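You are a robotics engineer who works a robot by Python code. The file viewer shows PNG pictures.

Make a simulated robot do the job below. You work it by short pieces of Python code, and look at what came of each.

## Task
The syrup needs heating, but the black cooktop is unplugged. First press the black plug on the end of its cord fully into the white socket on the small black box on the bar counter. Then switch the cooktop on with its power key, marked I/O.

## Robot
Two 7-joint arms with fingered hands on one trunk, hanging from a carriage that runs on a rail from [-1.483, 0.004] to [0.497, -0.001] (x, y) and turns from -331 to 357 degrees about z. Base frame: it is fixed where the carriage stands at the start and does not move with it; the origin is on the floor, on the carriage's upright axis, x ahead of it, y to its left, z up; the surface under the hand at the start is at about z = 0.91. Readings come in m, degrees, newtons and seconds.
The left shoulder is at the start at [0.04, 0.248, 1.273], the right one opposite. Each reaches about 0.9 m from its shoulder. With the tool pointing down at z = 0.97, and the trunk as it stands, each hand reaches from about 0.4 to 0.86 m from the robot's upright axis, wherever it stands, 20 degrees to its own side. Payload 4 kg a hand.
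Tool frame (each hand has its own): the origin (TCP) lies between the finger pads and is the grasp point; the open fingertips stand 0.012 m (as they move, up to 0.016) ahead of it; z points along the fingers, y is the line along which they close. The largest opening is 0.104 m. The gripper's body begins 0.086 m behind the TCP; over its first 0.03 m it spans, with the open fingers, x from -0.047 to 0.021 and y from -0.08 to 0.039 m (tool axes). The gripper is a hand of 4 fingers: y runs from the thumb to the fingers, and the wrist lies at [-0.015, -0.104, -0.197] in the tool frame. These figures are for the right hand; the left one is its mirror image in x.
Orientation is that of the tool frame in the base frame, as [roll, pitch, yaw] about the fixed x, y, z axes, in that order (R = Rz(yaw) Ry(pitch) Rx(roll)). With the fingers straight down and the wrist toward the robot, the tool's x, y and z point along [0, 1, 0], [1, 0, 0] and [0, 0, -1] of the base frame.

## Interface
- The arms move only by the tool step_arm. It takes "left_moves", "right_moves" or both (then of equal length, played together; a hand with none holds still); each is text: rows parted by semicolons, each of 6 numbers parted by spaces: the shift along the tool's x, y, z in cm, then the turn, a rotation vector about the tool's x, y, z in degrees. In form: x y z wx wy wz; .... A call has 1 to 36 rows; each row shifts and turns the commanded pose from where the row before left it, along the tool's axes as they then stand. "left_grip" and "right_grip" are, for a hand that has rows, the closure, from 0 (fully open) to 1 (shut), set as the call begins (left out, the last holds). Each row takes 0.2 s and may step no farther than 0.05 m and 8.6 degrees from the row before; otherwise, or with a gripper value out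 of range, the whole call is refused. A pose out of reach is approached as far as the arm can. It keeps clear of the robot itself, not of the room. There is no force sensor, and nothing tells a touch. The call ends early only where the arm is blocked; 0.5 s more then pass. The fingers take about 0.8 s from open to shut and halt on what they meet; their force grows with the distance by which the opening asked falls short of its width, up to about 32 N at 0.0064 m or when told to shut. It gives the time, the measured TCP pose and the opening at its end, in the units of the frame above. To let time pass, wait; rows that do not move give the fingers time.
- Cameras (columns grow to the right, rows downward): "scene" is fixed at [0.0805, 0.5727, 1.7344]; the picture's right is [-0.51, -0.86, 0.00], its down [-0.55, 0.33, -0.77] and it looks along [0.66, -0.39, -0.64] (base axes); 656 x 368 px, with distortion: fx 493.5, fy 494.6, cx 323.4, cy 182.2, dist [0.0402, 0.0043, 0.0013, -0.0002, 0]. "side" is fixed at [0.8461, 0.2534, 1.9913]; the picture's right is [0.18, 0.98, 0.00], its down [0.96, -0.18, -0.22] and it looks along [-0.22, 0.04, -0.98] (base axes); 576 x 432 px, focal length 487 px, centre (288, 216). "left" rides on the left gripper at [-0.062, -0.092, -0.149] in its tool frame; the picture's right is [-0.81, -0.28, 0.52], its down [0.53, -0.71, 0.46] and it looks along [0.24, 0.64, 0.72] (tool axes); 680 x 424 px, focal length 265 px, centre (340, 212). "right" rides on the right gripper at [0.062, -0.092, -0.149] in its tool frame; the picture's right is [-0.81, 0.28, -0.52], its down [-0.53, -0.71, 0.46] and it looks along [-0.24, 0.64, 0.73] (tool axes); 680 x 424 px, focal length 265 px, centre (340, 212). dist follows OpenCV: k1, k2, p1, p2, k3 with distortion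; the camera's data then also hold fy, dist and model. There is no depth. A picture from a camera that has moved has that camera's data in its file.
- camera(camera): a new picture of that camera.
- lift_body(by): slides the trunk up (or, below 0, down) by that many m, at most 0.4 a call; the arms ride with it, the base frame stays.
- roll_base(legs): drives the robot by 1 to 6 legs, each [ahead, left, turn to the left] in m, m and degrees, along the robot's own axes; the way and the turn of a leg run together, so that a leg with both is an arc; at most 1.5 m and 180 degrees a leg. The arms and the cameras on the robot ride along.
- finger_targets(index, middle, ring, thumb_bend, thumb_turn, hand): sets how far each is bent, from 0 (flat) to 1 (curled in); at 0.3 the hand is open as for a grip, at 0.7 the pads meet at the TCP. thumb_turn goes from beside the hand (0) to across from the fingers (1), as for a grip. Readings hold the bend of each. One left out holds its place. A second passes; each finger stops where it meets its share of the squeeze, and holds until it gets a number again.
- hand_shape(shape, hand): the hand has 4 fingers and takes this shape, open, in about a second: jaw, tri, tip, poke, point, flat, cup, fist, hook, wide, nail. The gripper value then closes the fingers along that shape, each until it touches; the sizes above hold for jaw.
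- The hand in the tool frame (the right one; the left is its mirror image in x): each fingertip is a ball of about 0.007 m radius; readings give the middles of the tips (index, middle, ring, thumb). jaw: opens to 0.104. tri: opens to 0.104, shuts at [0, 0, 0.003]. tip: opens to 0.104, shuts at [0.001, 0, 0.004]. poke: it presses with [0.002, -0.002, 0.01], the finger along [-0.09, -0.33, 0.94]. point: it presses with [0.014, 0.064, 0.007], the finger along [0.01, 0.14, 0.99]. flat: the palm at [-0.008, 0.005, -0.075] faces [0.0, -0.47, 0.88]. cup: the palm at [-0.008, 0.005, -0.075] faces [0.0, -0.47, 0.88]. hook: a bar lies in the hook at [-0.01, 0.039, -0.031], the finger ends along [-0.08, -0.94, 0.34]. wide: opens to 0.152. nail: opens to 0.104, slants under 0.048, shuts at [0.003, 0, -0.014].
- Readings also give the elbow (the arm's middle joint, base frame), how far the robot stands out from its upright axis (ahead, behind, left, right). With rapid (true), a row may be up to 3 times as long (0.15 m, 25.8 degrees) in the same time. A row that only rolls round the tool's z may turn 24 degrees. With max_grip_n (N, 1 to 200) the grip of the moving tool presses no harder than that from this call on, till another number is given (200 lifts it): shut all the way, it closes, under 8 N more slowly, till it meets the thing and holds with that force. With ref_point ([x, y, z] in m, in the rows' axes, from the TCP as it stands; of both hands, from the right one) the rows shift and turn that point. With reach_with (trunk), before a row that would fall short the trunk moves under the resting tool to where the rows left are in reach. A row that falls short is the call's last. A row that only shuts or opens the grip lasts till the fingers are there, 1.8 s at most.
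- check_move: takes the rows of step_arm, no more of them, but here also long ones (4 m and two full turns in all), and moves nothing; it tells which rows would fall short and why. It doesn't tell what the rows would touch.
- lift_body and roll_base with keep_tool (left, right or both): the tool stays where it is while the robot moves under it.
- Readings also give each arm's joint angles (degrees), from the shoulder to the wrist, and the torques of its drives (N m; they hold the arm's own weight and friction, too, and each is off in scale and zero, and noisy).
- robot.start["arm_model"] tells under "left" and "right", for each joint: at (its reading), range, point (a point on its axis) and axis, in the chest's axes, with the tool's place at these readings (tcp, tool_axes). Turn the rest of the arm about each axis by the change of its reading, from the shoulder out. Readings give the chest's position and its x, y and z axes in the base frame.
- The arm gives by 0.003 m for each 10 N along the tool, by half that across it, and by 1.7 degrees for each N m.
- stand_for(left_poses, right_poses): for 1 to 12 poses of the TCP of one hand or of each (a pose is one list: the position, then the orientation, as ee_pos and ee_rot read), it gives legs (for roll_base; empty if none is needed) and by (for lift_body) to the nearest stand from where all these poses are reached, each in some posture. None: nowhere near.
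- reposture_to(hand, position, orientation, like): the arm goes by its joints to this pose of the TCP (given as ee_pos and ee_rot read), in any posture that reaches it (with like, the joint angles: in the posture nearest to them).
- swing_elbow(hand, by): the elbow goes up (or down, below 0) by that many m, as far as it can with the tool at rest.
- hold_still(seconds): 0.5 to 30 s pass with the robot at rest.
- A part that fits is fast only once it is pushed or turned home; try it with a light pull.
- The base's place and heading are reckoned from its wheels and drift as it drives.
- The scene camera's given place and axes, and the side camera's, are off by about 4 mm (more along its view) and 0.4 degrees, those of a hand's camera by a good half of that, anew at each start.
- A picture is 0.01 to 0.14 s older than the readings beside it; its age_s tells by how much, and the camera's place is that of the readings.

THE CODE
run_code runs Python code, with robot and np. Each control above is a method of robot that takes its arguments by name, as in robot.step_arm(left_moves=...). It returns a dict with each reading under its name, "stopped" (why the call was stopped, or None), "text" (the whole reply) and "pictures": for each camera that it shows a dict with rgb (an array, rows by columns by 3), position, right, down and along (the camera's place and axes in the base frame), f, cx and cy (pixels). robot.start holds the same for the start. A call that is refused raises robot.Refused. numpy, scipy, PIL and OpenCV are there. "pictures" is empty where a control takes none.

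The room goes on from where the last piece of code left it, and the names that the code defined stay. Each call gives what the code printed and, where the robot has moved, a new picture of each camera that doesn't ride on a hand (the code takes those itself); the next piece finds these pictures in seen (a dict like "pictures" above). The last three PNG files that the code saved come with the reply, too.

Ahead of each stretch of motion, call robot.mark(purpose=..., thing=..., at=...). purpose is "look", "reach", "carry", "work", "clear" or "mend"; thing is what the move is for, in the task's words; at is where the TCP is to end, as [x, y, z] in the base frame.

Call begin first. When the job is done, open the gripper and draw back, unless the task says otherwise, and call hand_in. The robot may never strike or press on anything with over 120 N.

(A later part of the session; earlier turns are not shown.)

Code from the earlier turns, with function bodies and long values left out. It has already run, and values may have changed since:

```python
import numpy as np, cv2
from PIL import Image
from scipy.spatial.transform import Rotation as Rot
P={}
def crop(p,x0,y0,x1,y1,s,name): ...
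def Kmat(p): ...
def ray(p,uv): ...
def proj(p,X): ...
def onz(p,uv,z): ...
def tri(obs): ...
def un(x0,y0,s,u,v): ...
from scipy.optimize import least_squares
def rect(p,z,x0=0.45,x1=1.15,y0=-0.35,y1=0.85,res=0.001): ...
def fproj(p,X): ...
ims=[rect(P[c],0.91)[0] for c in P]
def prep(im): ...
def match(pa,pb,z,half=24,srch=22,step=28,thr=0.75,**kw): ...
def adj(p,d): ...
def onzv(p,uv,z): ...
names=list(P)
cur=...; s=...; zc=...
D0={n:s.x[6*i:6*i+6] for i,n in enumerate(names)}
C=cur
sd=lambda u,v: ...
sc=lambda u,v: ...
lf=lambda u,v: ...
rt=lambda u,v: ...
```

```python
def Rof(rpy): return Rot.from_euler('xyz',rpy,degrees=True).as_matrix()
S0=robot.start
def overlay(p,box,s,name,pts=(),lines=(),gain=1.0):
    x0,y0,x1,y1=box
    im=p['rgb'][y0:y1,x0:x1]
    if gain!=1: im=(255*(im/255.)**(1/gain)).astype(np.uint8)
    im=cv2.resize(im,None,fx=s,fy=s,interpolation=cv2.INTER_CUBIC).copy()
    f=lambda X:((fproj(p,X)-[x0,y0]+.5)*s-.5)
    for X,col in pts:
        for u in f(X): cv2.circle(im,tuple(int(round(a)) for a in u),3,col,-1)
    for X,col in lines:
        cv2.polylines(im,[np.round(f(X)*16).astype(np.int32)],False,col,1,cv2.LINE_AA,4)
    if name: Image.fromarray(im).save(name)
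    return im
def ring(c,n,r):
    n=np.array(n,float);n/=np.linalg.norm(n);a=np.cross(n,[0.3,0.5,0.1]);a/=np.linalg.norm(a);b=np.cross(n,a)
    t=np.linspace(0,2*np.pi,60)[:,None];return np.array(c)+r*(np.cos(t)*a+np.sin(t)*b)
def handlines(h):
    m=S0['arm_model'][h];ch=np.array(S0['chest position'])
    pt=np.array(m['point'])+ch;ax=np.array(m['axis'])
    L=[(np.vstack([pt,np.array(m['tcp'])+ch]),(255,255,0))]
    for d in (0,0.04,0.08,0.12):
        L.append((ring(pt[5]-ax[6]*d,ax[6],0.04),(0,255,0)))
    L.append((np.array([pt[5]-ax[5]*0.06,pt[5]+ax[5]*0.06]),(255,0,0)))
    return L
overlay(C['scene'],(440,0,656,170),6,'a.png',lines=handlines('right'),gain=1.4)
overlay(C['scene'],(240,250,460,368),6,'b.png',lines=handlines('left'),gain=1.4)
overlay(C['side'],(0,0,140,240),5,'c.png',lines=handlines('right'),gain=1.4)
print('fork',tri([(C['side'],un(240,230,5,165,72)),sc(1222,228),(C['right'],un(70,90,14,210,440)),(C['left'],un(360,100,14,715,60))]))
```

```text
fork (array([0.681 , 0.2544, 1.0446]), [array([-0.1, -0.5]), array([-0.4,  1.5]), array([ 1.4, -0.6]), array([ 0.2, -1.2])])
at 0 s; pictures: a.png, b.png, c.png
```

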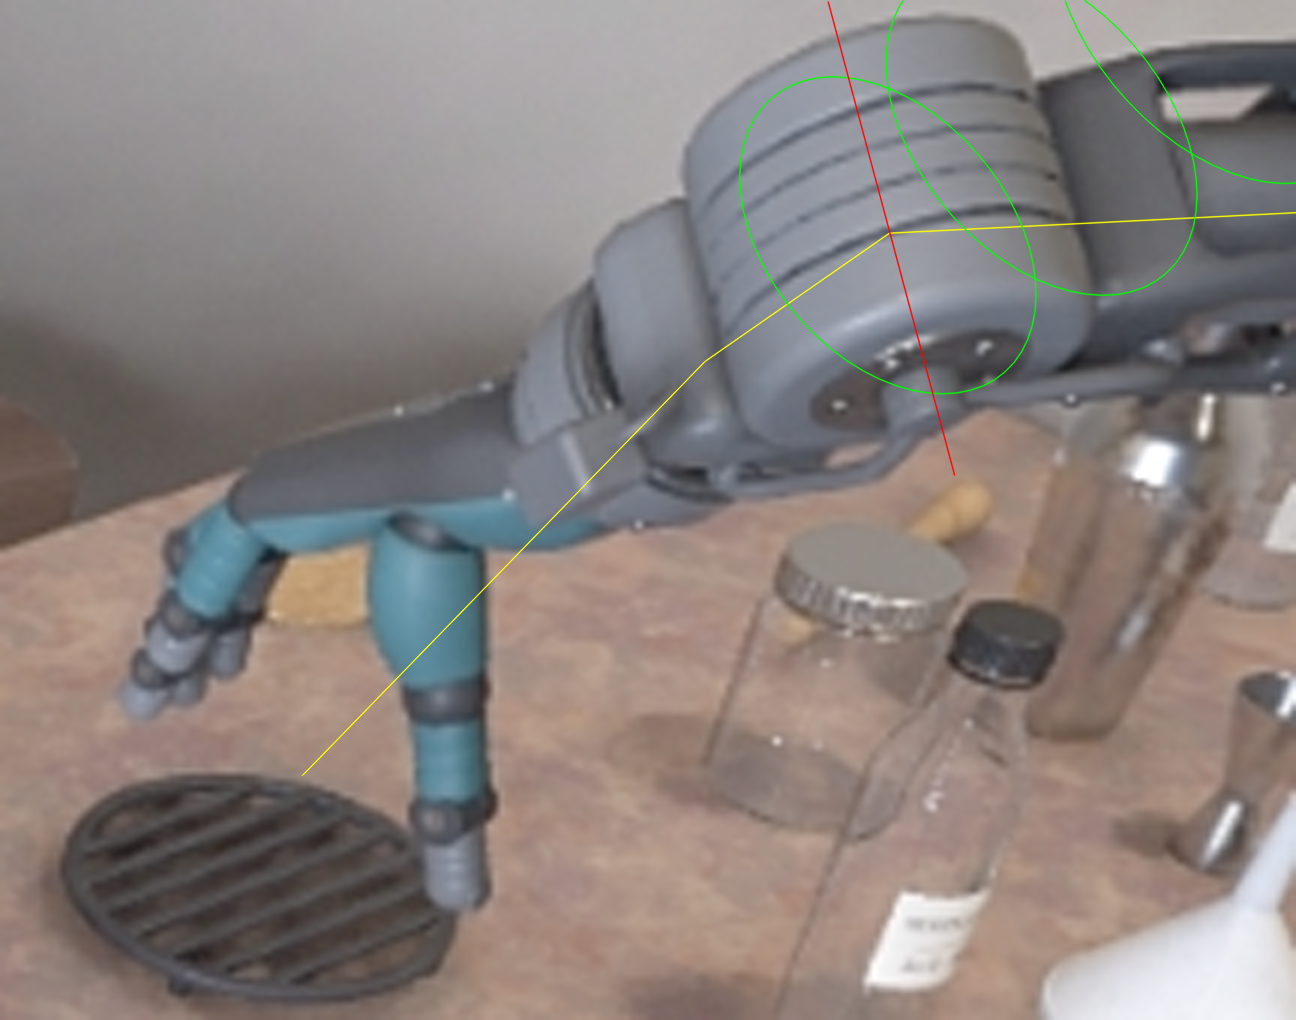

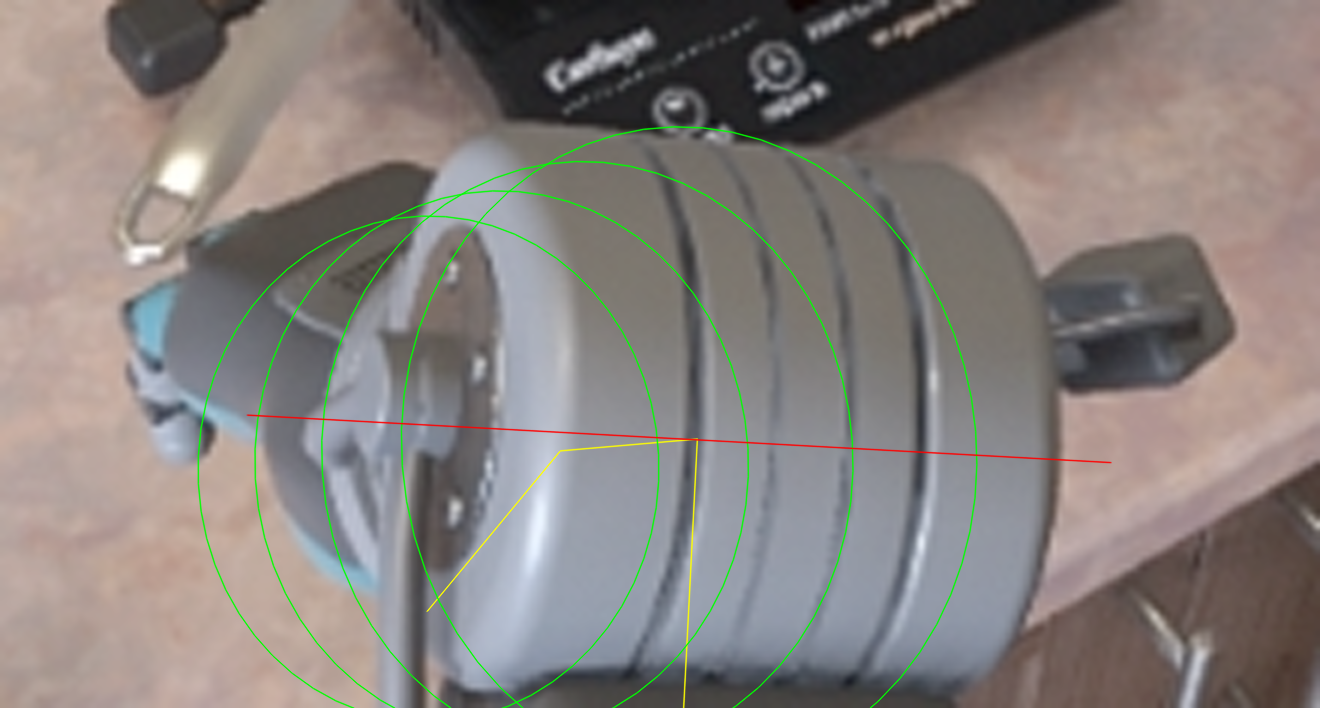

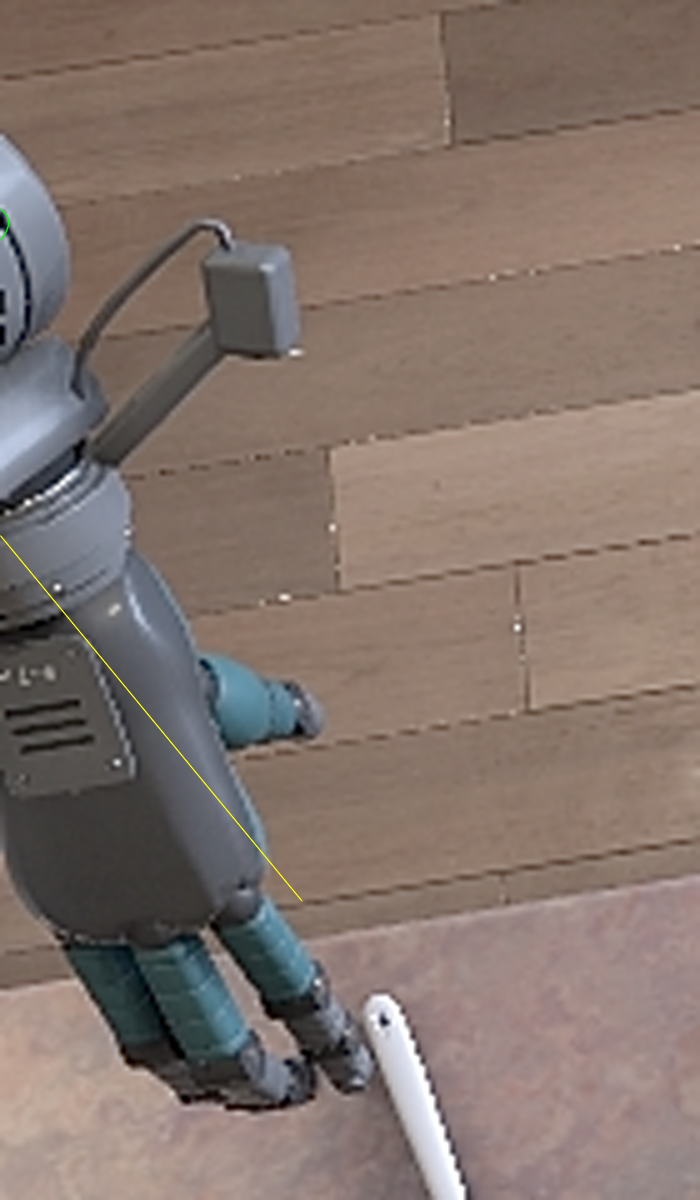

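```python
R0=Rof([180,0,90])
def Rx(a): return Rot.from_euler('x',a,degrees=True).as_matrix()
def Ry(a): return Rot.from_euler('y',a,degrees=True).as_matrix()
def Rz(a): return Rot.from_euler('z',a,degrees=True).as_matrix()
# pan rim
sp=[(128,330),(203,402),(281,318),(203,245),(148,380),(258,377),(150,267),(257,266)]
for z in (1.02,1.03,1.04):
    X=onzv(C['side'],sp,z);c=X.mean(0);print(z,c,np.linalg.norm(X-c,axis=1).mean())
X=onzv(C['side'],sp,1.03);pc=np.array([(X[:,0].max()+X[:,0].min())/2,(X[:,1].max()+X[:,1].min())/2,1.03]);print(pc)
t=np.linspace(0,1,30)[:,None]
HAND=np.array([0.705,0.222,1.025])*(1-t)**2+2*t*(1-t)*np.array([0.662,0.28,1.075])+t**2*np.array([0.586,0.384,1.068])
RIM=ring(pc,[0,0,1],0.148)
a=overlay(C['scene'],(230,120,430,310),4,None,lines=[(HAND,(0,255,0)),(RIM,(0,255,0))])
b=overlay(C['left'],(350,0,550,190),4,None,lines=[(HAND,(0,255,0)),(RIM,(0,255,0))])
c=overlay(C['side'],(140,170,340,360),4,None,lines=[(HAND,(0,255,0)),(RIM,(0,255,0))])
d=overlay(C['right'],(0,60,200,250),4,None,lines=[(HAND,(0,255,0)),(RIM,(0,255,0))])
Image.fromarray(np.vstack([np.hstack([a,b]),np.hstack([c,d])])).save('a.png')
SPH=[((0.015,-0.104,-0.197),0.056),((0.015,-0.071,-0.153),0.04),((0.015,-0.05,-0.125),0.036),((0.012,-0.025,-0.1),0.034),((0.012,0.005,-0.085),0.034),((0.012,0.03,-0.07),0.03),
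     ((-0.002,-0.032,-0.065),0.02),((0,-0.04,-0.03),0.012),((0,-0.04,0.005),0.009),((-0.064,-0.098,-0.156),0.025),((-0.035,-0.075,-0.14),0.012),((-0.006,0.05,-0.035),0.012)]
def clear(p,R):
    out=[]
    for c,r in SPH:
        w=p+R@np.array(c)
        out.append(min(np.linalg.norm(HAND-w,axis=1).min()-0.013,np.linalg.norm(RIM-w,axis=1).min()-0.004)-r)
    return np.array(out)
pp=np.array([0.7544,0.3047,0.953])
for tilt in (0,15,20,25,30,35,40,45):
    for pitch in (0,6):
        R=Rx(-tilt)@Ry(pitch)@R0
        print(tilt,pitch,(clear(pp,R)*1000).round(0),R[:,2])
```

```text
1.02 [0.8044 0.0968 1.02  ] 0.1488346092185593
1.03 [0.8048 0.0984 1.03  ] 0.14729217729974892
1.04 [0.8052 0.1001 1.04  ] 0.1457497453809386
[0.8028 0.1    1.03  ]
0 0 [16.  7. 11. 29. 36. 36. 37. 63. 91. 26. 15. 50.] [ 0. -0. -1.]
0 6 [31. 22. 24. 37. 34. 36. 40. 61. 88. 33. 28. 53.] [-0.1045 -0.     -0.9945]
15 0 [14. 18. 28. 45. 56. 54. 48. 68. 90. 22. 22. 57.] [ 0.     -0.2588 -0.9659]
15 6 [33. 33. 40. 53. 55. 53. 52. 67. 88. 34. 37. 59.] [-0.1045 -0.2574 -0.9606]
20 0 [14. 22. 33. 50. 63. 60. 53. 70. 90. 21. 25. 60.] [ 0.     -0.342  -0.9397]
20 6 [34. 38. 45. 59. 61. 59. 57. 70. 88. 34. 41. 61.] [-0.1045 -0.3401 -0.9345]
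25 0 [15. 27. 39. 56. 69. 66. 57. 72. 89. 21. 29. 63.] [ 0.     -0.4226 -0.9063]
25 6 [36. 43. 51. 64. 68. 64. 61. 72. 88. 35. 45. 64.] [-0.1045 -0.4203 -0.9013]
30 0 [17. 32. 45. 62. 76. 71. 61. 75. 89. 21. 33. 66.] [ 0.    -0.5   -0.866]
30 6 [38. 48. 57. 70. 74. 70. 66. 75. 88. 37. 49. 66.] [-0.1045 -0.4973 -0.8613]
35 0 [19. 38. 51. 67. 82. 77. 66. 77. 89. 22. 38. 69.] [ 0.     -0.5736 -0.8192]
35 6 [40. 54. 63. 75. 80. 75. 70. 77. 87. 38. 54. 69.] [-0.1045 -0.5704 -0.8147]
40 0 [22. 44. 58. 73. 88. 82. 70. 79. 88. 23. 43. 72.] [ 0.     -0.6428 -0.766 ]
40 6 [44. 59. 69. 81. 86. 80. 75. 80. 87. 40. 58. 71.] [-0.1045 -0.6393 -0.7618]
45 0 [28. 51. 65. 79. 93. 87. 75. 82. 88. 25. 48. 75.] [ 0.     -0.7071 -0.7071]
45 6 [48. 66. 76. 87. 92. 85. 79. 83. 87. 43. 64. 74.] [-0.1045 -0.7032 -0.7032]
at 0 s; pictures: a.png
```

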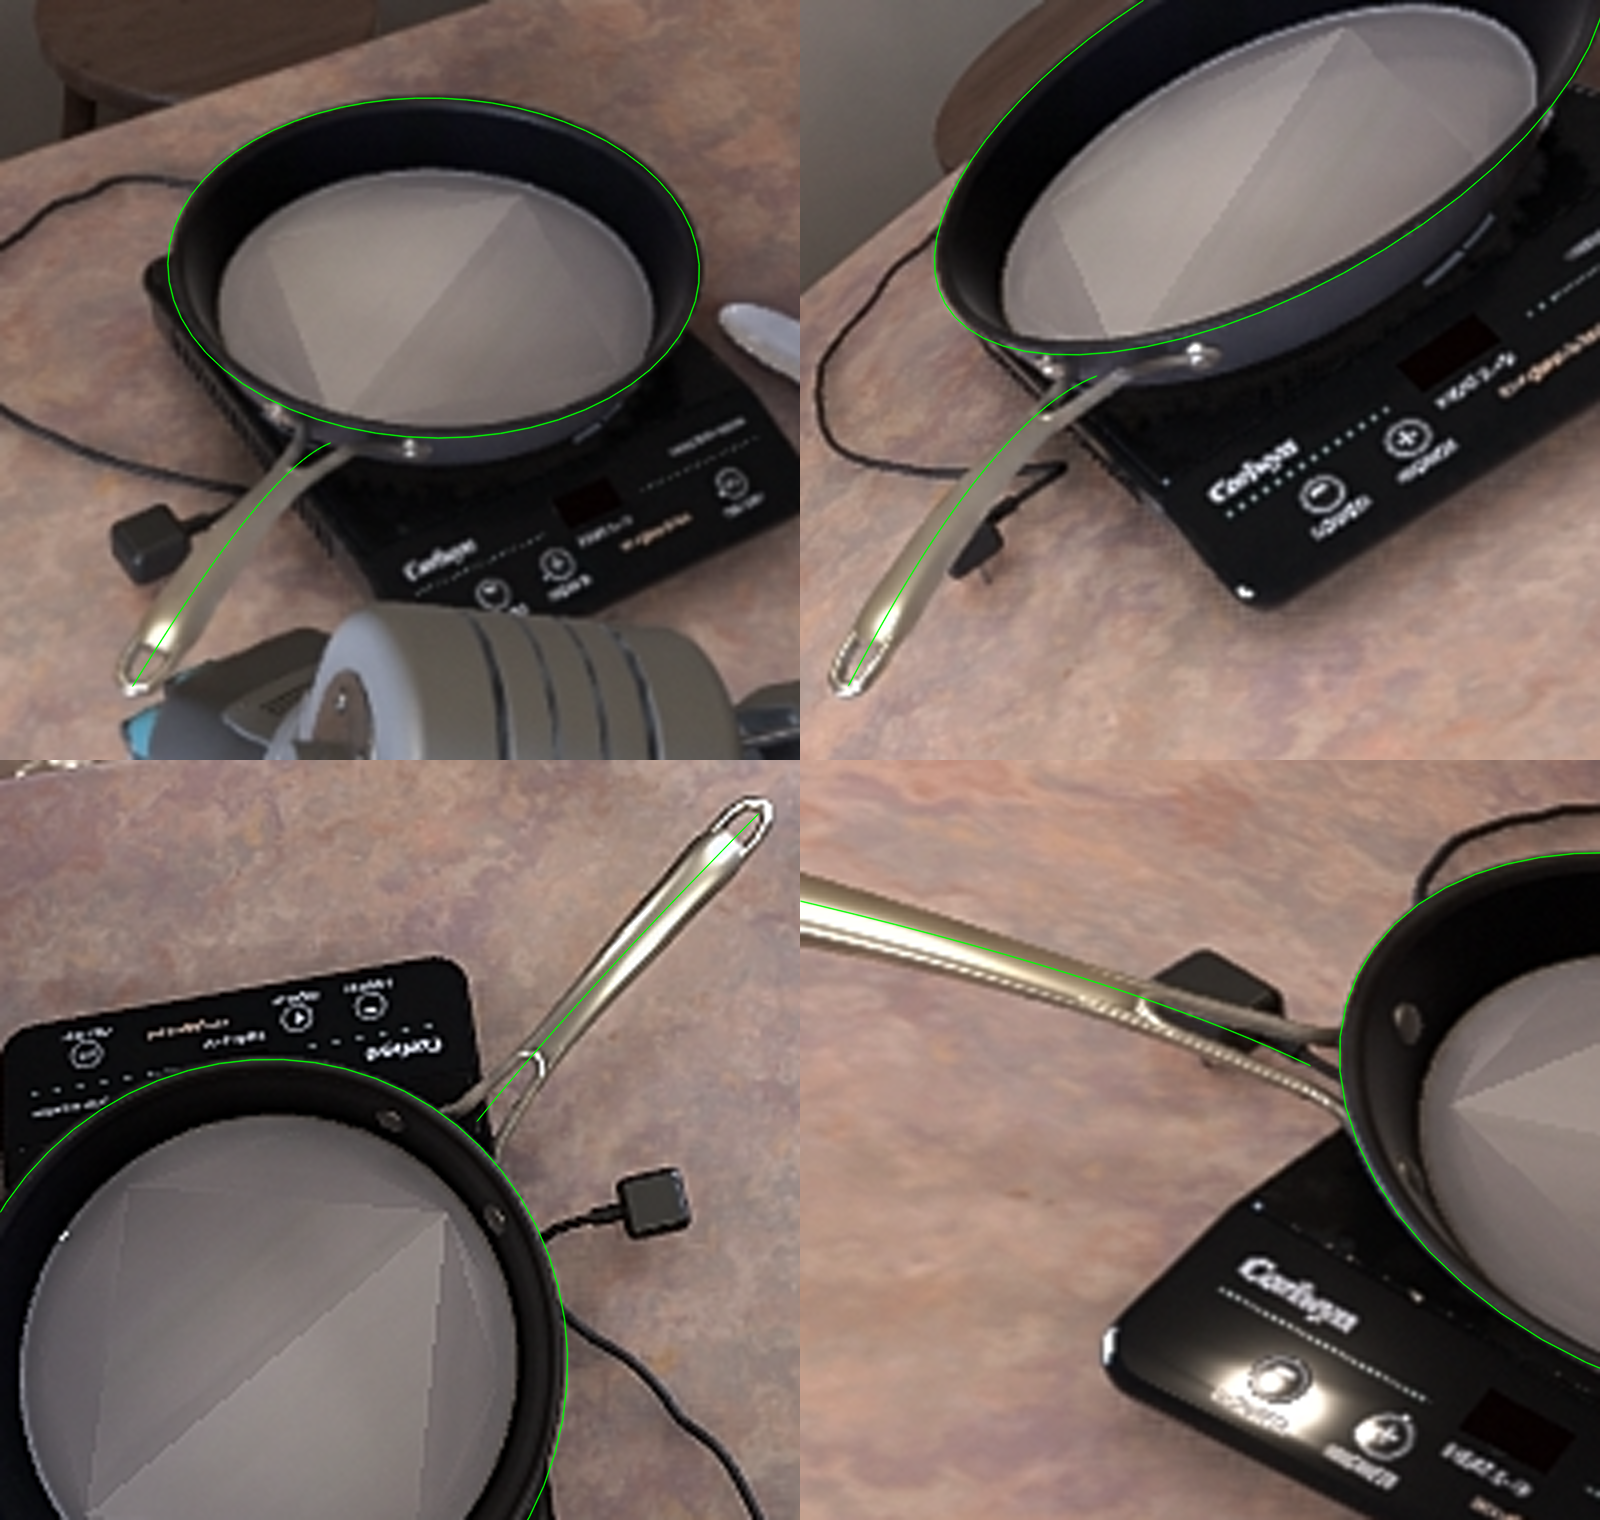

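```python
def fk(h,q,chest=np.zeros(3),yaw=0):
    m=S0['arm_model'][h]
    pt=np.array(m['point']);ax=np.array(m['axis']);dq=np.radians(np.array(q)-m['at'])
    R=np.eye(3);t=np.zeros(3);pts=[];axs=[]
    for i in range(7):
        pts.append(R@pt[i]+t);axs.append(R@ax[i])
        Ri=Rot.from_rotvec(ax[i]/np.linalg.norm(ax[i])*dq[i]).as_matrix()
        t=t+R@(pt[i]-Ri@pt[i]);R=R@Ri
    Y=Rz(yaw)
    return Y@(R@np.array(m['tcp'])+t)+chest,Y@R@np.array(m['tool_axes']).T,np.array(pts)@Y.T+chest,np.array(axs)@Y.T
def ik(h,p,R,q0,chest,yaw=0,w=0.0005,elz=None):
    rg=np.array(S0['arm_model'][h]['range']);q0=np.array(q0,float)
    def f(q):
        a,b,pts,_=fk(h,q,chest,yaw)
        r=[(a-p)*10,Rot.from_matrix(b@R.T).as_rotvec()*2,(q-q0)*w*0.1]
        if elz is not None: r.append([(pts[3][2]-elz)*1])
        return np.concatenate(r)
    s=least_squares(f,np.clip(q0,rg[:,0]+1.1,rg[:,1]-1.1),bounds=(rg[:,0]+1,rg[:,1]-1))
    return s.x,np.linalg.norm(s.fun[:6])
def rpy(R): return Rot.from_matrix(R).as_euler('xyz',degrees=True)
Rp=Rx(-22)@Ry(3)@R0
Ri=Rz(90)@Rp
ps=np.array([0.921,0.562,0.978])
def interp(p0,Ra,p1,Rb,n):
    rv=Rot.from_matrix(Rb@Ra.T).as_rotvec()
    return [(p0+(p1-p0)*k/n,Rot.from_rotvec(rv*k/n).as_matrix()@Ra) for k in range(1,n+1)]
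def fclear(pts):
    t=np.linspace(0,1,20)[:,None];F=pts[3]*(1-t)+pts[5]*t
    return np.linalg.norm(F[:,None]-HAND[None],axis=2).min()
for bx,dz,yaw in [(0.25,0.0,0),(0.25,0.12,0),(0.28,0.15,0),(0.3,0.2,0),(0.28,0.15,15),(0.25,0.15,-10)]:
    ch=np.array([bx,0,1.273+dz]);q=np.array(S0['left_joint angles'])
    p,R,_,_=fk('left',q,ch,yaw);print('--',bx,dz,yaw)
    for nm,p1,R1 in [('pre',pp-0.08*Rp[:,2],Rp),('grasp',pp,Rp),('over',ps+[0,0,0.04],Ri),('in',ps,Ri)]:
        for a,b in interp(p,R,p1,R1,8): q,e=ik('left',a,b,q,ch,yaw)
        p,R=p1,R1;pts=fk('left',q,ch,yaw)[2]
        print(nm,q.round(0),round(e,3),'elbow',pts[3].round(2),'forearm-handle',round(fclear(pts),3))
print(robot.stand_for(left_poses=[list(pp)+list(rpy(Rp)),list(ps)+list(rpy(Ri)),list(ps+[0,0,0.05])+list(rpy(Ri))],right_poses=[[0.624,0.021,0.97,180,0,90]])['text'])
```

```text
-- 0.25 0.0 0
pre [-37. 102.  21. 114.  91. -32.  37.] 0.0 elbow [0.36 0.56 1.32] forearm-handle 0.165
grasp [-53. 110.  24. 114.  73. -18.  58.] 0.0 elbow [0.41 0.55 1.33] forearm-handle 0.094
over [-65. 133.  33.  70.  76. -55. 128.] 0.0 elbow [0.51 0.48 1.35] forearm-handle 0.239
in [-65. 142.  16.  68.  87. -43. 133.] 0.0 elbow [0.54 0.44 1.36] forearm-handle 0.225
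-- 0.25 0.12 0
pre [  1.  55.  -8. 107.  63. -55.  23.] 0.0 elbow [0.32 0.51 1.2 ] forearm-handle 0.152
grasp [  0.  48. -14. 102.  55. -49.  22.] 0.0 elbow [0.32 0.48 1.17] forearm-handle 0.079
over [ 37.  29.  -7.  60.  -5. -73.  91.] 0.0 elbow [0.49 0.4  1.18] forearm-handle 0.124
in [ 36.  28.  -8.  55.  -6. -68.  93.] 0.0 elbow [0.49 0.39 1.18] forearm-handle 0.11
-- 0.28 0.15 0
pre [ -9.  51.  -2. 109.  60. -54.  20.] 0.0 elbow [0.32 0.5  1.22] forearm-handle 0.153
grasp [ -8.  44.  -9. 103.  53. -47.  18.] 0.0 elbow [0.32 0.47 1.18] forearm-handle 0.081
over [ 29.  25.   2.  66. -10. -72.  88.] 0.0 elbow [0.49 0.39 1.18] forearm-handle 0.12
in [ 29.  24.   1.  60. -11. -66.  90.] 0.0 elbow [0.49 0.38 1.18] forearm-handle 0.108
-- 0.3 0.2 0
pre [-13.  45.  -1. 107.  57. -51.  14.] 0.0 elbow [0.32 0.48 1.24] forearm-handle 0.156
grasp [-11.  38.  -8.  99.  52. -44.  10.] 0.0 elbow [0.32 0.45 1.21] forearm-handle 0.084
over [ 25.  18.  11.  65. -17. -65.  85.] 0.0 elbow [0.5  0.36 1.21] forearm-handle 0.138
in [ 26.  18.  10.  57. -19. -59.  88.] 0.0 elbow [0.5  0.35 1.21] forearm-handle 0.127
-- 0.28 0.15 15
pre [-65. 146.  18. 101. 106.   7.  39.] 0.166 elbow [0.46 0.49 1.51] forearm-handle 0.173
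grasp [-65. 146.  16. 107. 144.  12.  -1.] 0.82 elbow [0.46 0.49 1.51] forearm-handle 0.146
over [-65. 146.   8.  79. 163.   3.  54.] 1.482 elbow [0.46 0.49 1.51] forearm-handle 0.277
in [-65. 146.   6.  81. 163.   5.  55.] 1.688 elbow [0.46 0.49 1.51] forearm-handle 0.263
-- 0.25 0.15 -10
pre [-22.  44.  18. 110.  60. -57.  16.] 0.0 elbow [0.32 0.48 1.2 ] forearm-handle 0.149
grasp [-19.  39.   9. 104.  53. -49.  14.] 0.0 elbow [0.31 0.45 1.18] forearm-handle 0.079
over [ 22.  28.  17.  69. -12. -72.  85.] 0.0 elbow [0.49 0.37 1.17] forearm-handle 0.113
in [ 22.  27.  16.  63. -13. -66.  87.] 0.0 elbow [0.49 0.37 1.17] forearm-handle 0.1
legs: [[0.3025, -0.0008, 0.0]]
by: 0.0
at 0 s; pictures: scene, side
```

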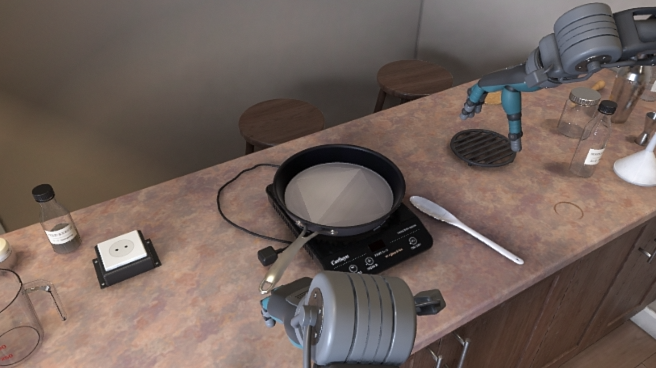

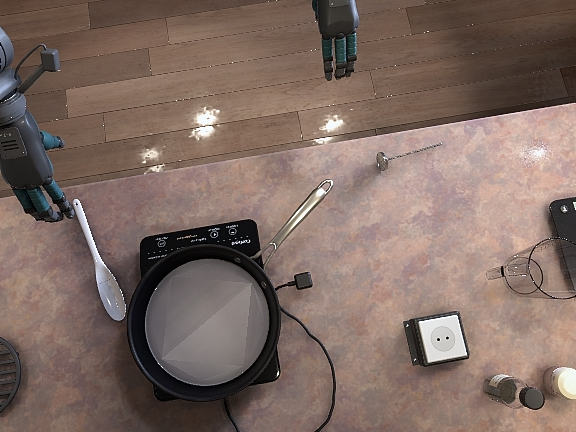

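```python
robot.mark(purpose="reach",thing="black plug",at=[0.754,0.305,0.953])
r=robot.lift_body(by=0.17);print(r['stopped'])
r=robot.roll_base(legs=[[0.29,0,0]]);print(r['text'])
ST=r
LOG=[]
def snap(cams=('left','right','scene','side')):
    global ST
    out={}
    for c in cams:
        r=robot.camera(camera=c);out[c]=r['pictures'][c]
        if 'left_ee_pos' in r: ST=r
    out['st']={k:v for k,v in ST.items() if k not in('pictures','text')}
    LOG.append(out);return out
Q1=snap()
crop(Q1['left'],0,0,680,424,2,'a.png');crop(Q1['right'],0,0,680,424,2,'b.png')
```

```text
None
time_s: 4.9
left_ee_pos: [0.6642, 0.4093, 1.3758]
left_ee_rot: [179.9, 0.0, 89.9]
left_opening: 0.1033
left_shape: jaw
left_bend: [0.3, 0.3, 0.3, 0.3, 0.97]
left_fingertips: [[-0.0059, 0.0579, 0.0033], [0.011, 0.059, 0.004], [0.0282, 0.0604, 0.0003], [-0.0005, -0.059, 0.0021]]
left_joint angles: [-16.8, 69.5, 53.3, 134.8, 79.9, -96.8, 27.6]
left_joint torques: [5.15, 11.35, 5.69, -0.14, -0.37, 0.86, -0.01]
left_elbow: [0.3234, 0.5604, 1.3495]
right_ee_pos: [0.8497, -0.057, 1.4281]
right_ee_rot: [-179.9, 0.0, 89.9]
right_opening: 0.1036
right_shape: jaw
right_bend: [0.3, 0.3, 0.3, 0.3, 0.97]
right_fingertips: [[0.0062, 0.0583, 0.0033], [-0.0111, 0.0591, 0.0038], [-0.0286, 0.0587, -0.0003], [-0.0007, -0.0588, 0.0018]]
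right_joint angles: [123.4, 29.4, -101.3, 98.7, -95.1, 77.6, -109.8]
right_joint torques: [14.59, 1.83, 6.27, -2.55, -0.74, -0.68, -0.09]
right_elbow: [0.5823, -0.3832, 1.6003]
trunk travel left (down, up): [-0.643, 0.12]
robot x, y, heading: [0.2934, -0.0029, -0.1]
stands out: [0.635, 0.094, 0.636, 0.452]
chest position: [0.292, -0.0022, 1.4405]
chest axes: [[1.0, -0.0019, 0.0], [0.0019, 1.0, -0.0001], [0.0, 0.0001, 1.0]]
at 5 s; pictures: scene, side, a.png, b.png
```

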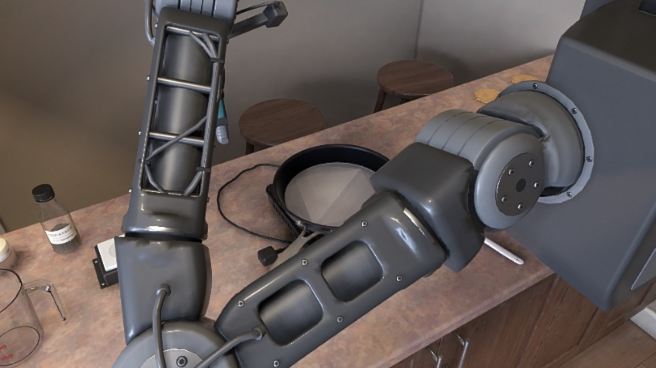

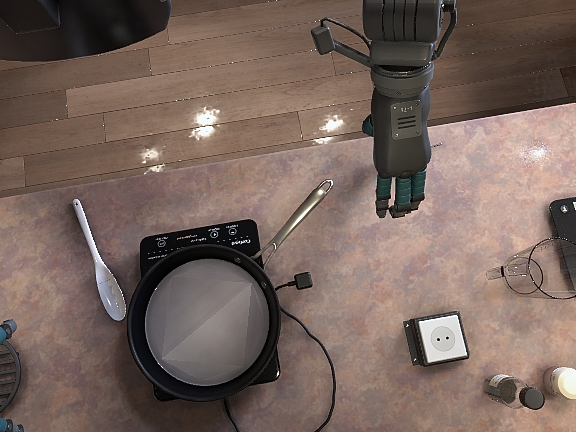

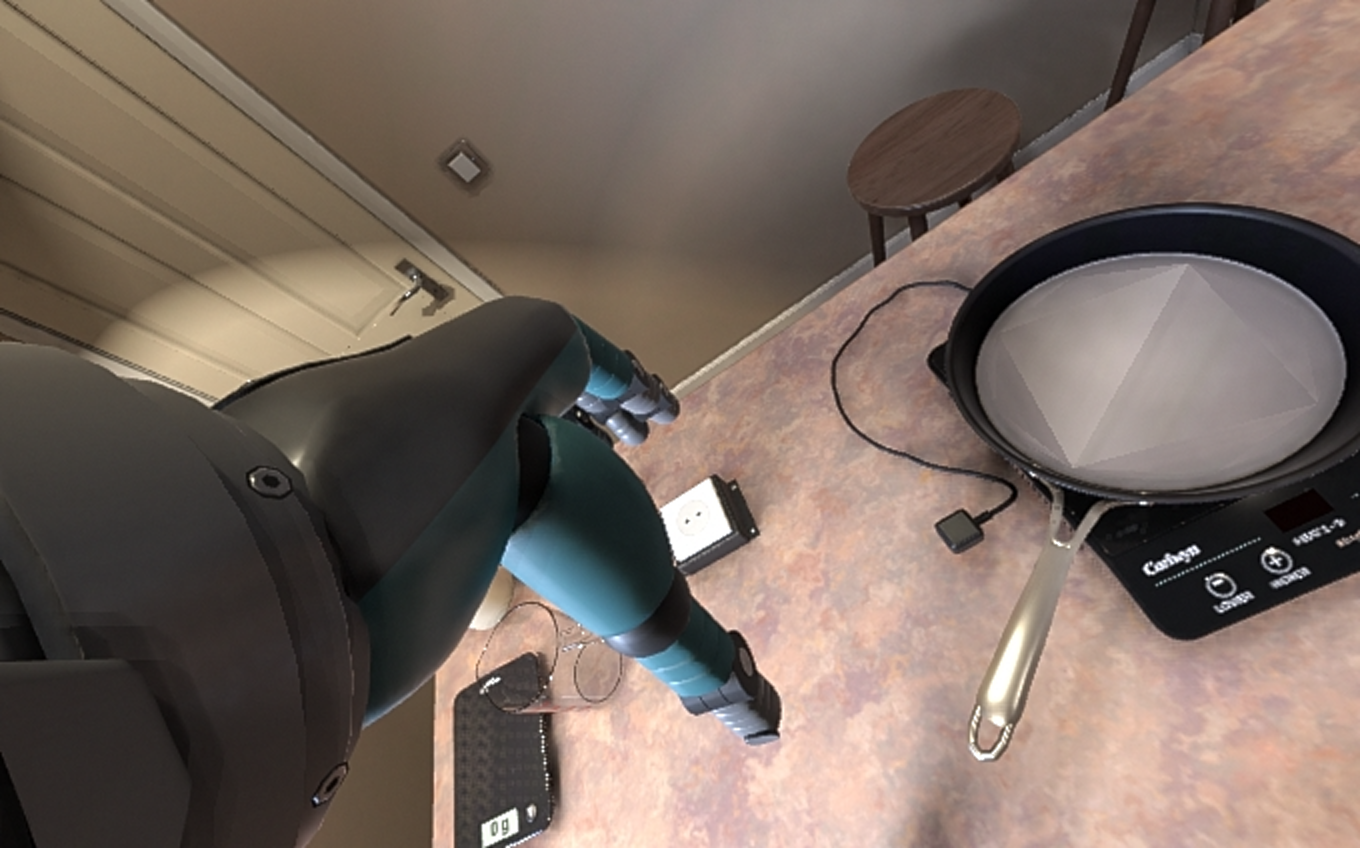

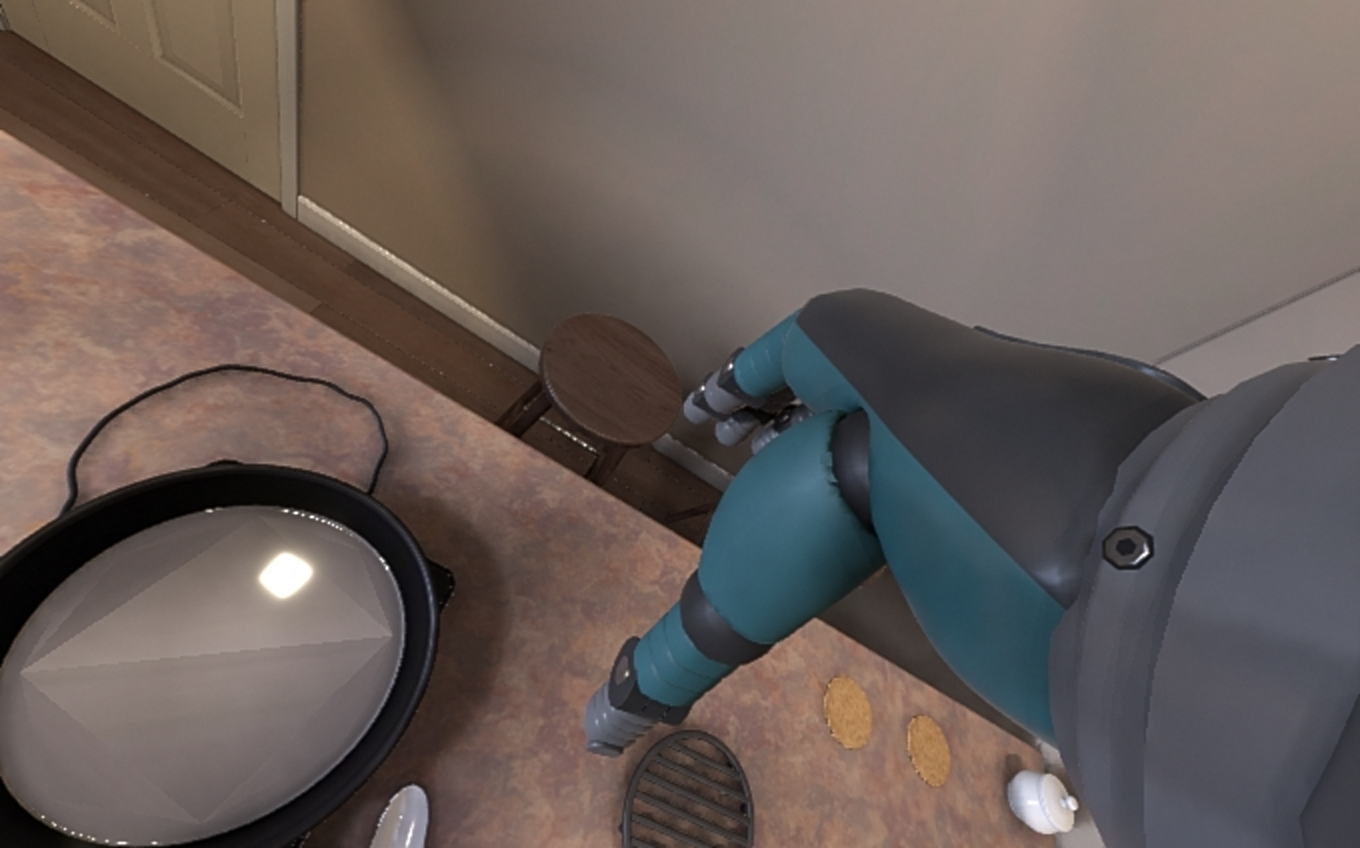

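```python
def pose(h,st=None):
    st=st or ST
    return np.array(st[h+'_ee_pos']),Rof(st[h+'_ee_rot'])
def rows_from(p,R,way):
    out=[]
    for a,b in way:
        d=R.T@(a-p)*100;w=np.degrees(Rot.from_matrix(R.T@b).as_rotvec())
        out.append(' '.join('%.3f'%v for v in np.r_[d,w]));p,R=a,b
    return '; '.join(out)
def ease(n,k=0.6):
    t=np.arange(1,n+1)/n
    return (1-k)*t+k*(3*t*t-2*t**3)
def bez(pts,t):
    pts=[np.array(a,float) for a in pts]
    while len(pts)>1: pts=[a*(1-t)+b*t for a,b in zip(pts[:-1],pts[1:])]
    return pts[0]
def path(ctrl,Ra,Rb,n,k=0.6,rot=lambda t:t):
    rv=Rot.from_matrix(Rb@Ra.T).as_rotvec()
    return [(bez(ctrl,t),Rot.from_rotvec(rv*rot(t)).as_matrix()@Ra) for t in ease(n,k)]
def show(r,h='left'):
    print('stopped',r['stopped'],'t',r['time_s'])
    for k in ['ee_pos','ee_rot','opening','bend','fingertips','joint angles','joint torques','elbow']: print(' ',k,r[h+'_'+k])
    print('  chest',r['chest position'])
Rp=Rx(-16)@Ry(3)@R0
p,R=pose('left')
pre=pp-0.10*Rp[:,2]+[0.005,0.005,0]
way=path([p,pre-0.12*Rp[:,2],pre],R,Rp,12)
print([int(clear(a,b).min()*1000) for a,b in way])
rows=rows_from(p,R,way)
print(robot.check_move(left_moves=rows)['text'])
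robot.mark(purpose="reach",thing="black plug",at=[0.754,0.305,0.953])
r=robot.hand_shape(shape='tri',hand='left');show(r)
r=robot.step_arm(left_moves=rows,left_grip=0.35);show(r);ST=r
Q2=snap()
crop(Q2['left'],0,0,680,424,2,'a.png')
```

```text
[265, 240, 211, 180, 150, 123, 101, 84, 73, 66, 63, 62]
every row is in reach
left fingertips at the last pose, as now bent (base frame): [[0.822, 0.329, 1.044], [0.823, 0.345, 1.038], [0.824, 0.363, 1.038], [0.705, 0.337, 1.05]]
stopped None t 5.8
  ee_pos [0.6659, 0.4098, 1.3758]
  ee_rot [179.9, 0.0, 89.9]
  opening 0.1021
  bend [0.31, 0.3, 0.93, 0.3, 0.97]
  fingertips [[-0.0077, 0.0579, 0.0026], [0.0087, 0.0583, 0.0035], [0.0248, -0.0071, -0.0526], [0.0003, -0.0597, 0.002]]
  joint angles [-16.8, 69.5, 53.3, 134.8, 79.9, -96.8, 27.6]
  joint torques [5.16, 11.92, 5.64, -0.22, -0.26, 0.81, 0.04]
  elbow [0.3266, 0.5626, 1.348]
  chest [0.2931, -0.0003, 1.4417]
stopped None t 8.8
  ee_pos [0.7641, 0.3371, 1.048]
  ee_rot [-176.8, 16.0, 89.9]
  opening 0.0704
  bend [0.44, 0.44, 0.95, 0.43, 0.99]
  fingertips [[-0.0087, 0.041, 0.004], [0.0089, 0.0409, 0.0039], [0.0244, -0.0067, -0.0551], [0.0001, -0.0417, 0.0031]]
  joint angles [-6.2, 63.4, -11.8, 112.7, 55.9, -47.8, 31.5]
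  joint torques [8.29, 10.6, 6.85, 4.04, 0.01, 0.94, 0.02]
  elbow [0.3478, 0.5377, 1.2885]
  chest [0.293, -0.0003, 1.442]
at 9 s; pictures: scene, side, a.png
```

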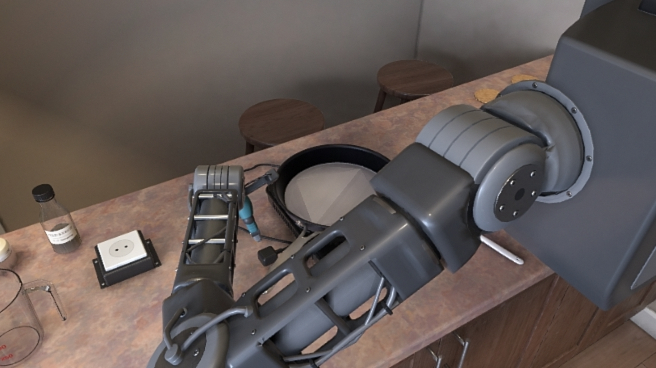

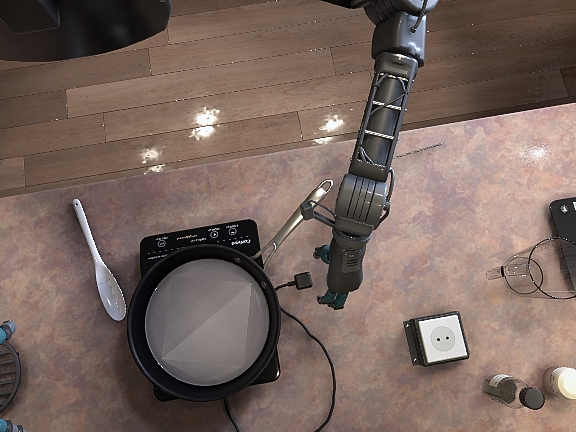

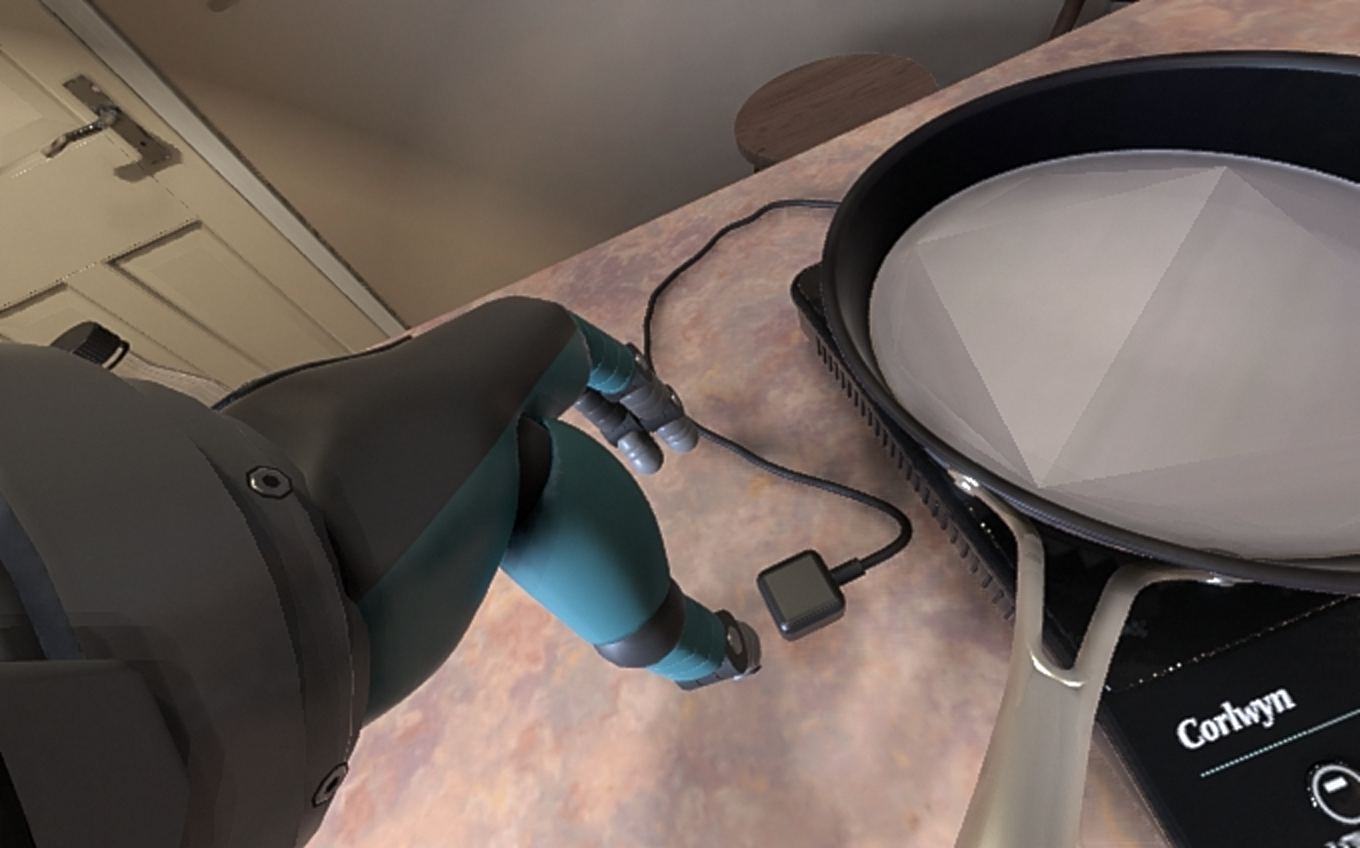

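```python
# images: (kind, picture); hand pictures share a mount error (camera axes), and each has its reading noise
IM=[('scene',P['scene']),('side',P['side']),('left',P['left']),('right',P['right']),('left',Q1['left']),('right',Q1['right']),('left',Q2['left'])]
def camR(p): return np.stack([p['right'],p['down'],p['along']],1)
def ortho(p):
    q=dict(p);U,_,V=np.linalg.svd(camR(p));R=U@V
    q['right'],q['down'],q['along']=R.T;return q
def mount(p,d):
    R=camR(p);return adj(p,np.r_[R@d[:3],R@d[3:6]])
def build(x,IM):
    cs=[]
    for i,(k,p) in enumerate(IM):
        p=ortho(p)
        if k=='left': p=mount(p,x[1:7])
        if k=='right': p=mount(p,x[7:13])
        cs.append(adj(p,x[13+6*i:19+6*i]))
    return cs
def BA(IM,MM,x0,extra=None):
    def res(x):
        cs=build(x,IM);r=[]
        for (i,j),m in MM.items():
            r.append(((onzv(cs[i],m[:,0],x[0])-onzv(cs[j],m[:,1],x[0]))[:,:2]/0.0005).ravel())
        r=[np.arcsinh(np.concatenate(r))]
        for o in (1,7): r+= [x[o:o+3]/0.0022,x[o+3:o+6]/np.radians(0.25)]
        for i,(k,p) in enumerate(IM):
            sg=(0.005,0.4) if k in('scene','side') else (0.0012,0.12)
            r+=[x[13+6*i:16+6*i]/sg[0],x[16+6*i:19+6*i]/np.radians(sg[1])]
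        return np.concatenate(r)
    s=least_squares(res,x0,x_scale=0.003);return s
x=np.zeros(13+6*len(IM));x[0]=0.916
x[13:19]=D0['scene'];x[19:25]=D0['side']
for it in range(2):
    cs=build(x,IM);MM={}
    for i in range(len(IM)):
        for j in range(i+1,len(IM)):
            if i>1 and not(IM[i][0]==IM[j][0]=='left'): continue
            m=match(cs[i],cs[j],x[0],thr=0.75,srch=14 if it==0 else 6)
            if len(m)>3: MM[i,j]=np.array(m)
    s=BA(IM,MM,x);x=s.x
    print({k:len(v) for k,v in MM.items()},x[0],np.median(np.abs(s.fun))*0.5)
def rep(x,IM):
    print('z',x[0]);print('mountL',x[1:4]*1000,np.degrees(x[4:7]));print('mountR',x[7:10]*1000,np.degrees(x[10:13]))
    for i,(k,p) in enumerate(IM): print(i,k,(x[13+6*i:16+6*i]*1000).round(1),np.degrees(x[16+6*i:19+6*i]).round(2))
rep(x,IM);XB=x;cs=build(x,IM)
crop(Q2['left'],365,260,445,330,14,'a.png');crop(Q1['left'],455,240,515,290,18,'b.png')
crop(Q1['left'],320,230,390,295,14,'c.png')
```

```text
{(0, 1): 178, (0, 2): 75, (0, 3): 84, (0, 4): 133, (0, 5): 61, (0, 6): 15, (1, 2): 117, (1, 3): 83, (1, 4): 111, (1, 5): 21, (1, 6): 6, (2, 4): 88, (2, 6): 8, (4, 6): 16} 0.9100191198119799 0.09635523401157248
code5:19: RuntimeWarning: Mean of empty slice.
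  if ma[i-h:i+h+1,j-h:j+h+1].mean()<0.995 or mb[i-h:i+h+1,j-h:j+h+1].mean()<0.995: continue
numpy/_core/_methods.py:144: RuntimeWarning: invalid value encountered in scalar divide
  ret = ret.dtype.type(ret / rcount)
{(0, 1): 182, (0, 2): 85, (0, 3): 86, (0, 4): 149, (0, 5): 71, (0, 6): 21, (1, 2): 121, (1, 3): 86, (1, 4): 119, (1, 5): 25, (1, 6): 9, (2, 4): 102, (2, 6): 15, (4, 6): 22} 0.909936527836748 0.09472455946963271
z 0.909936527836748
mountL [-0.5821 -0.9494 -2.1501] [-0.1422  0.2584  0.2881]
mountR [-1.0038  0.3494  1.7282] [ 0.1195  0.0605 -0.0773]
0 scene [-0.3 -5.6  1. ] [-0.15 -0.41 -0.04]
1 side [-0.8  3.1 -0.5] [ 0.03 -0.04  0.22]
2 left [-0.1  0.4  0.3] [-0.03  0.05 -0.07]
3 right [-0.1  0.4  0. ] [-0.12 -0.01 -0.05]
4 left [ 0.9 -1.1 -0.5] [0.02 0.04 0.04]
5 right [ 0.3 -0.4 -0.6] [ 0.11 -0.02  0.07]
6 left [-0.8  0.8  0.8] [ 0.02 -0.02 -0.03]
at 9 s; pictures: a.png, b.png, c.png
```

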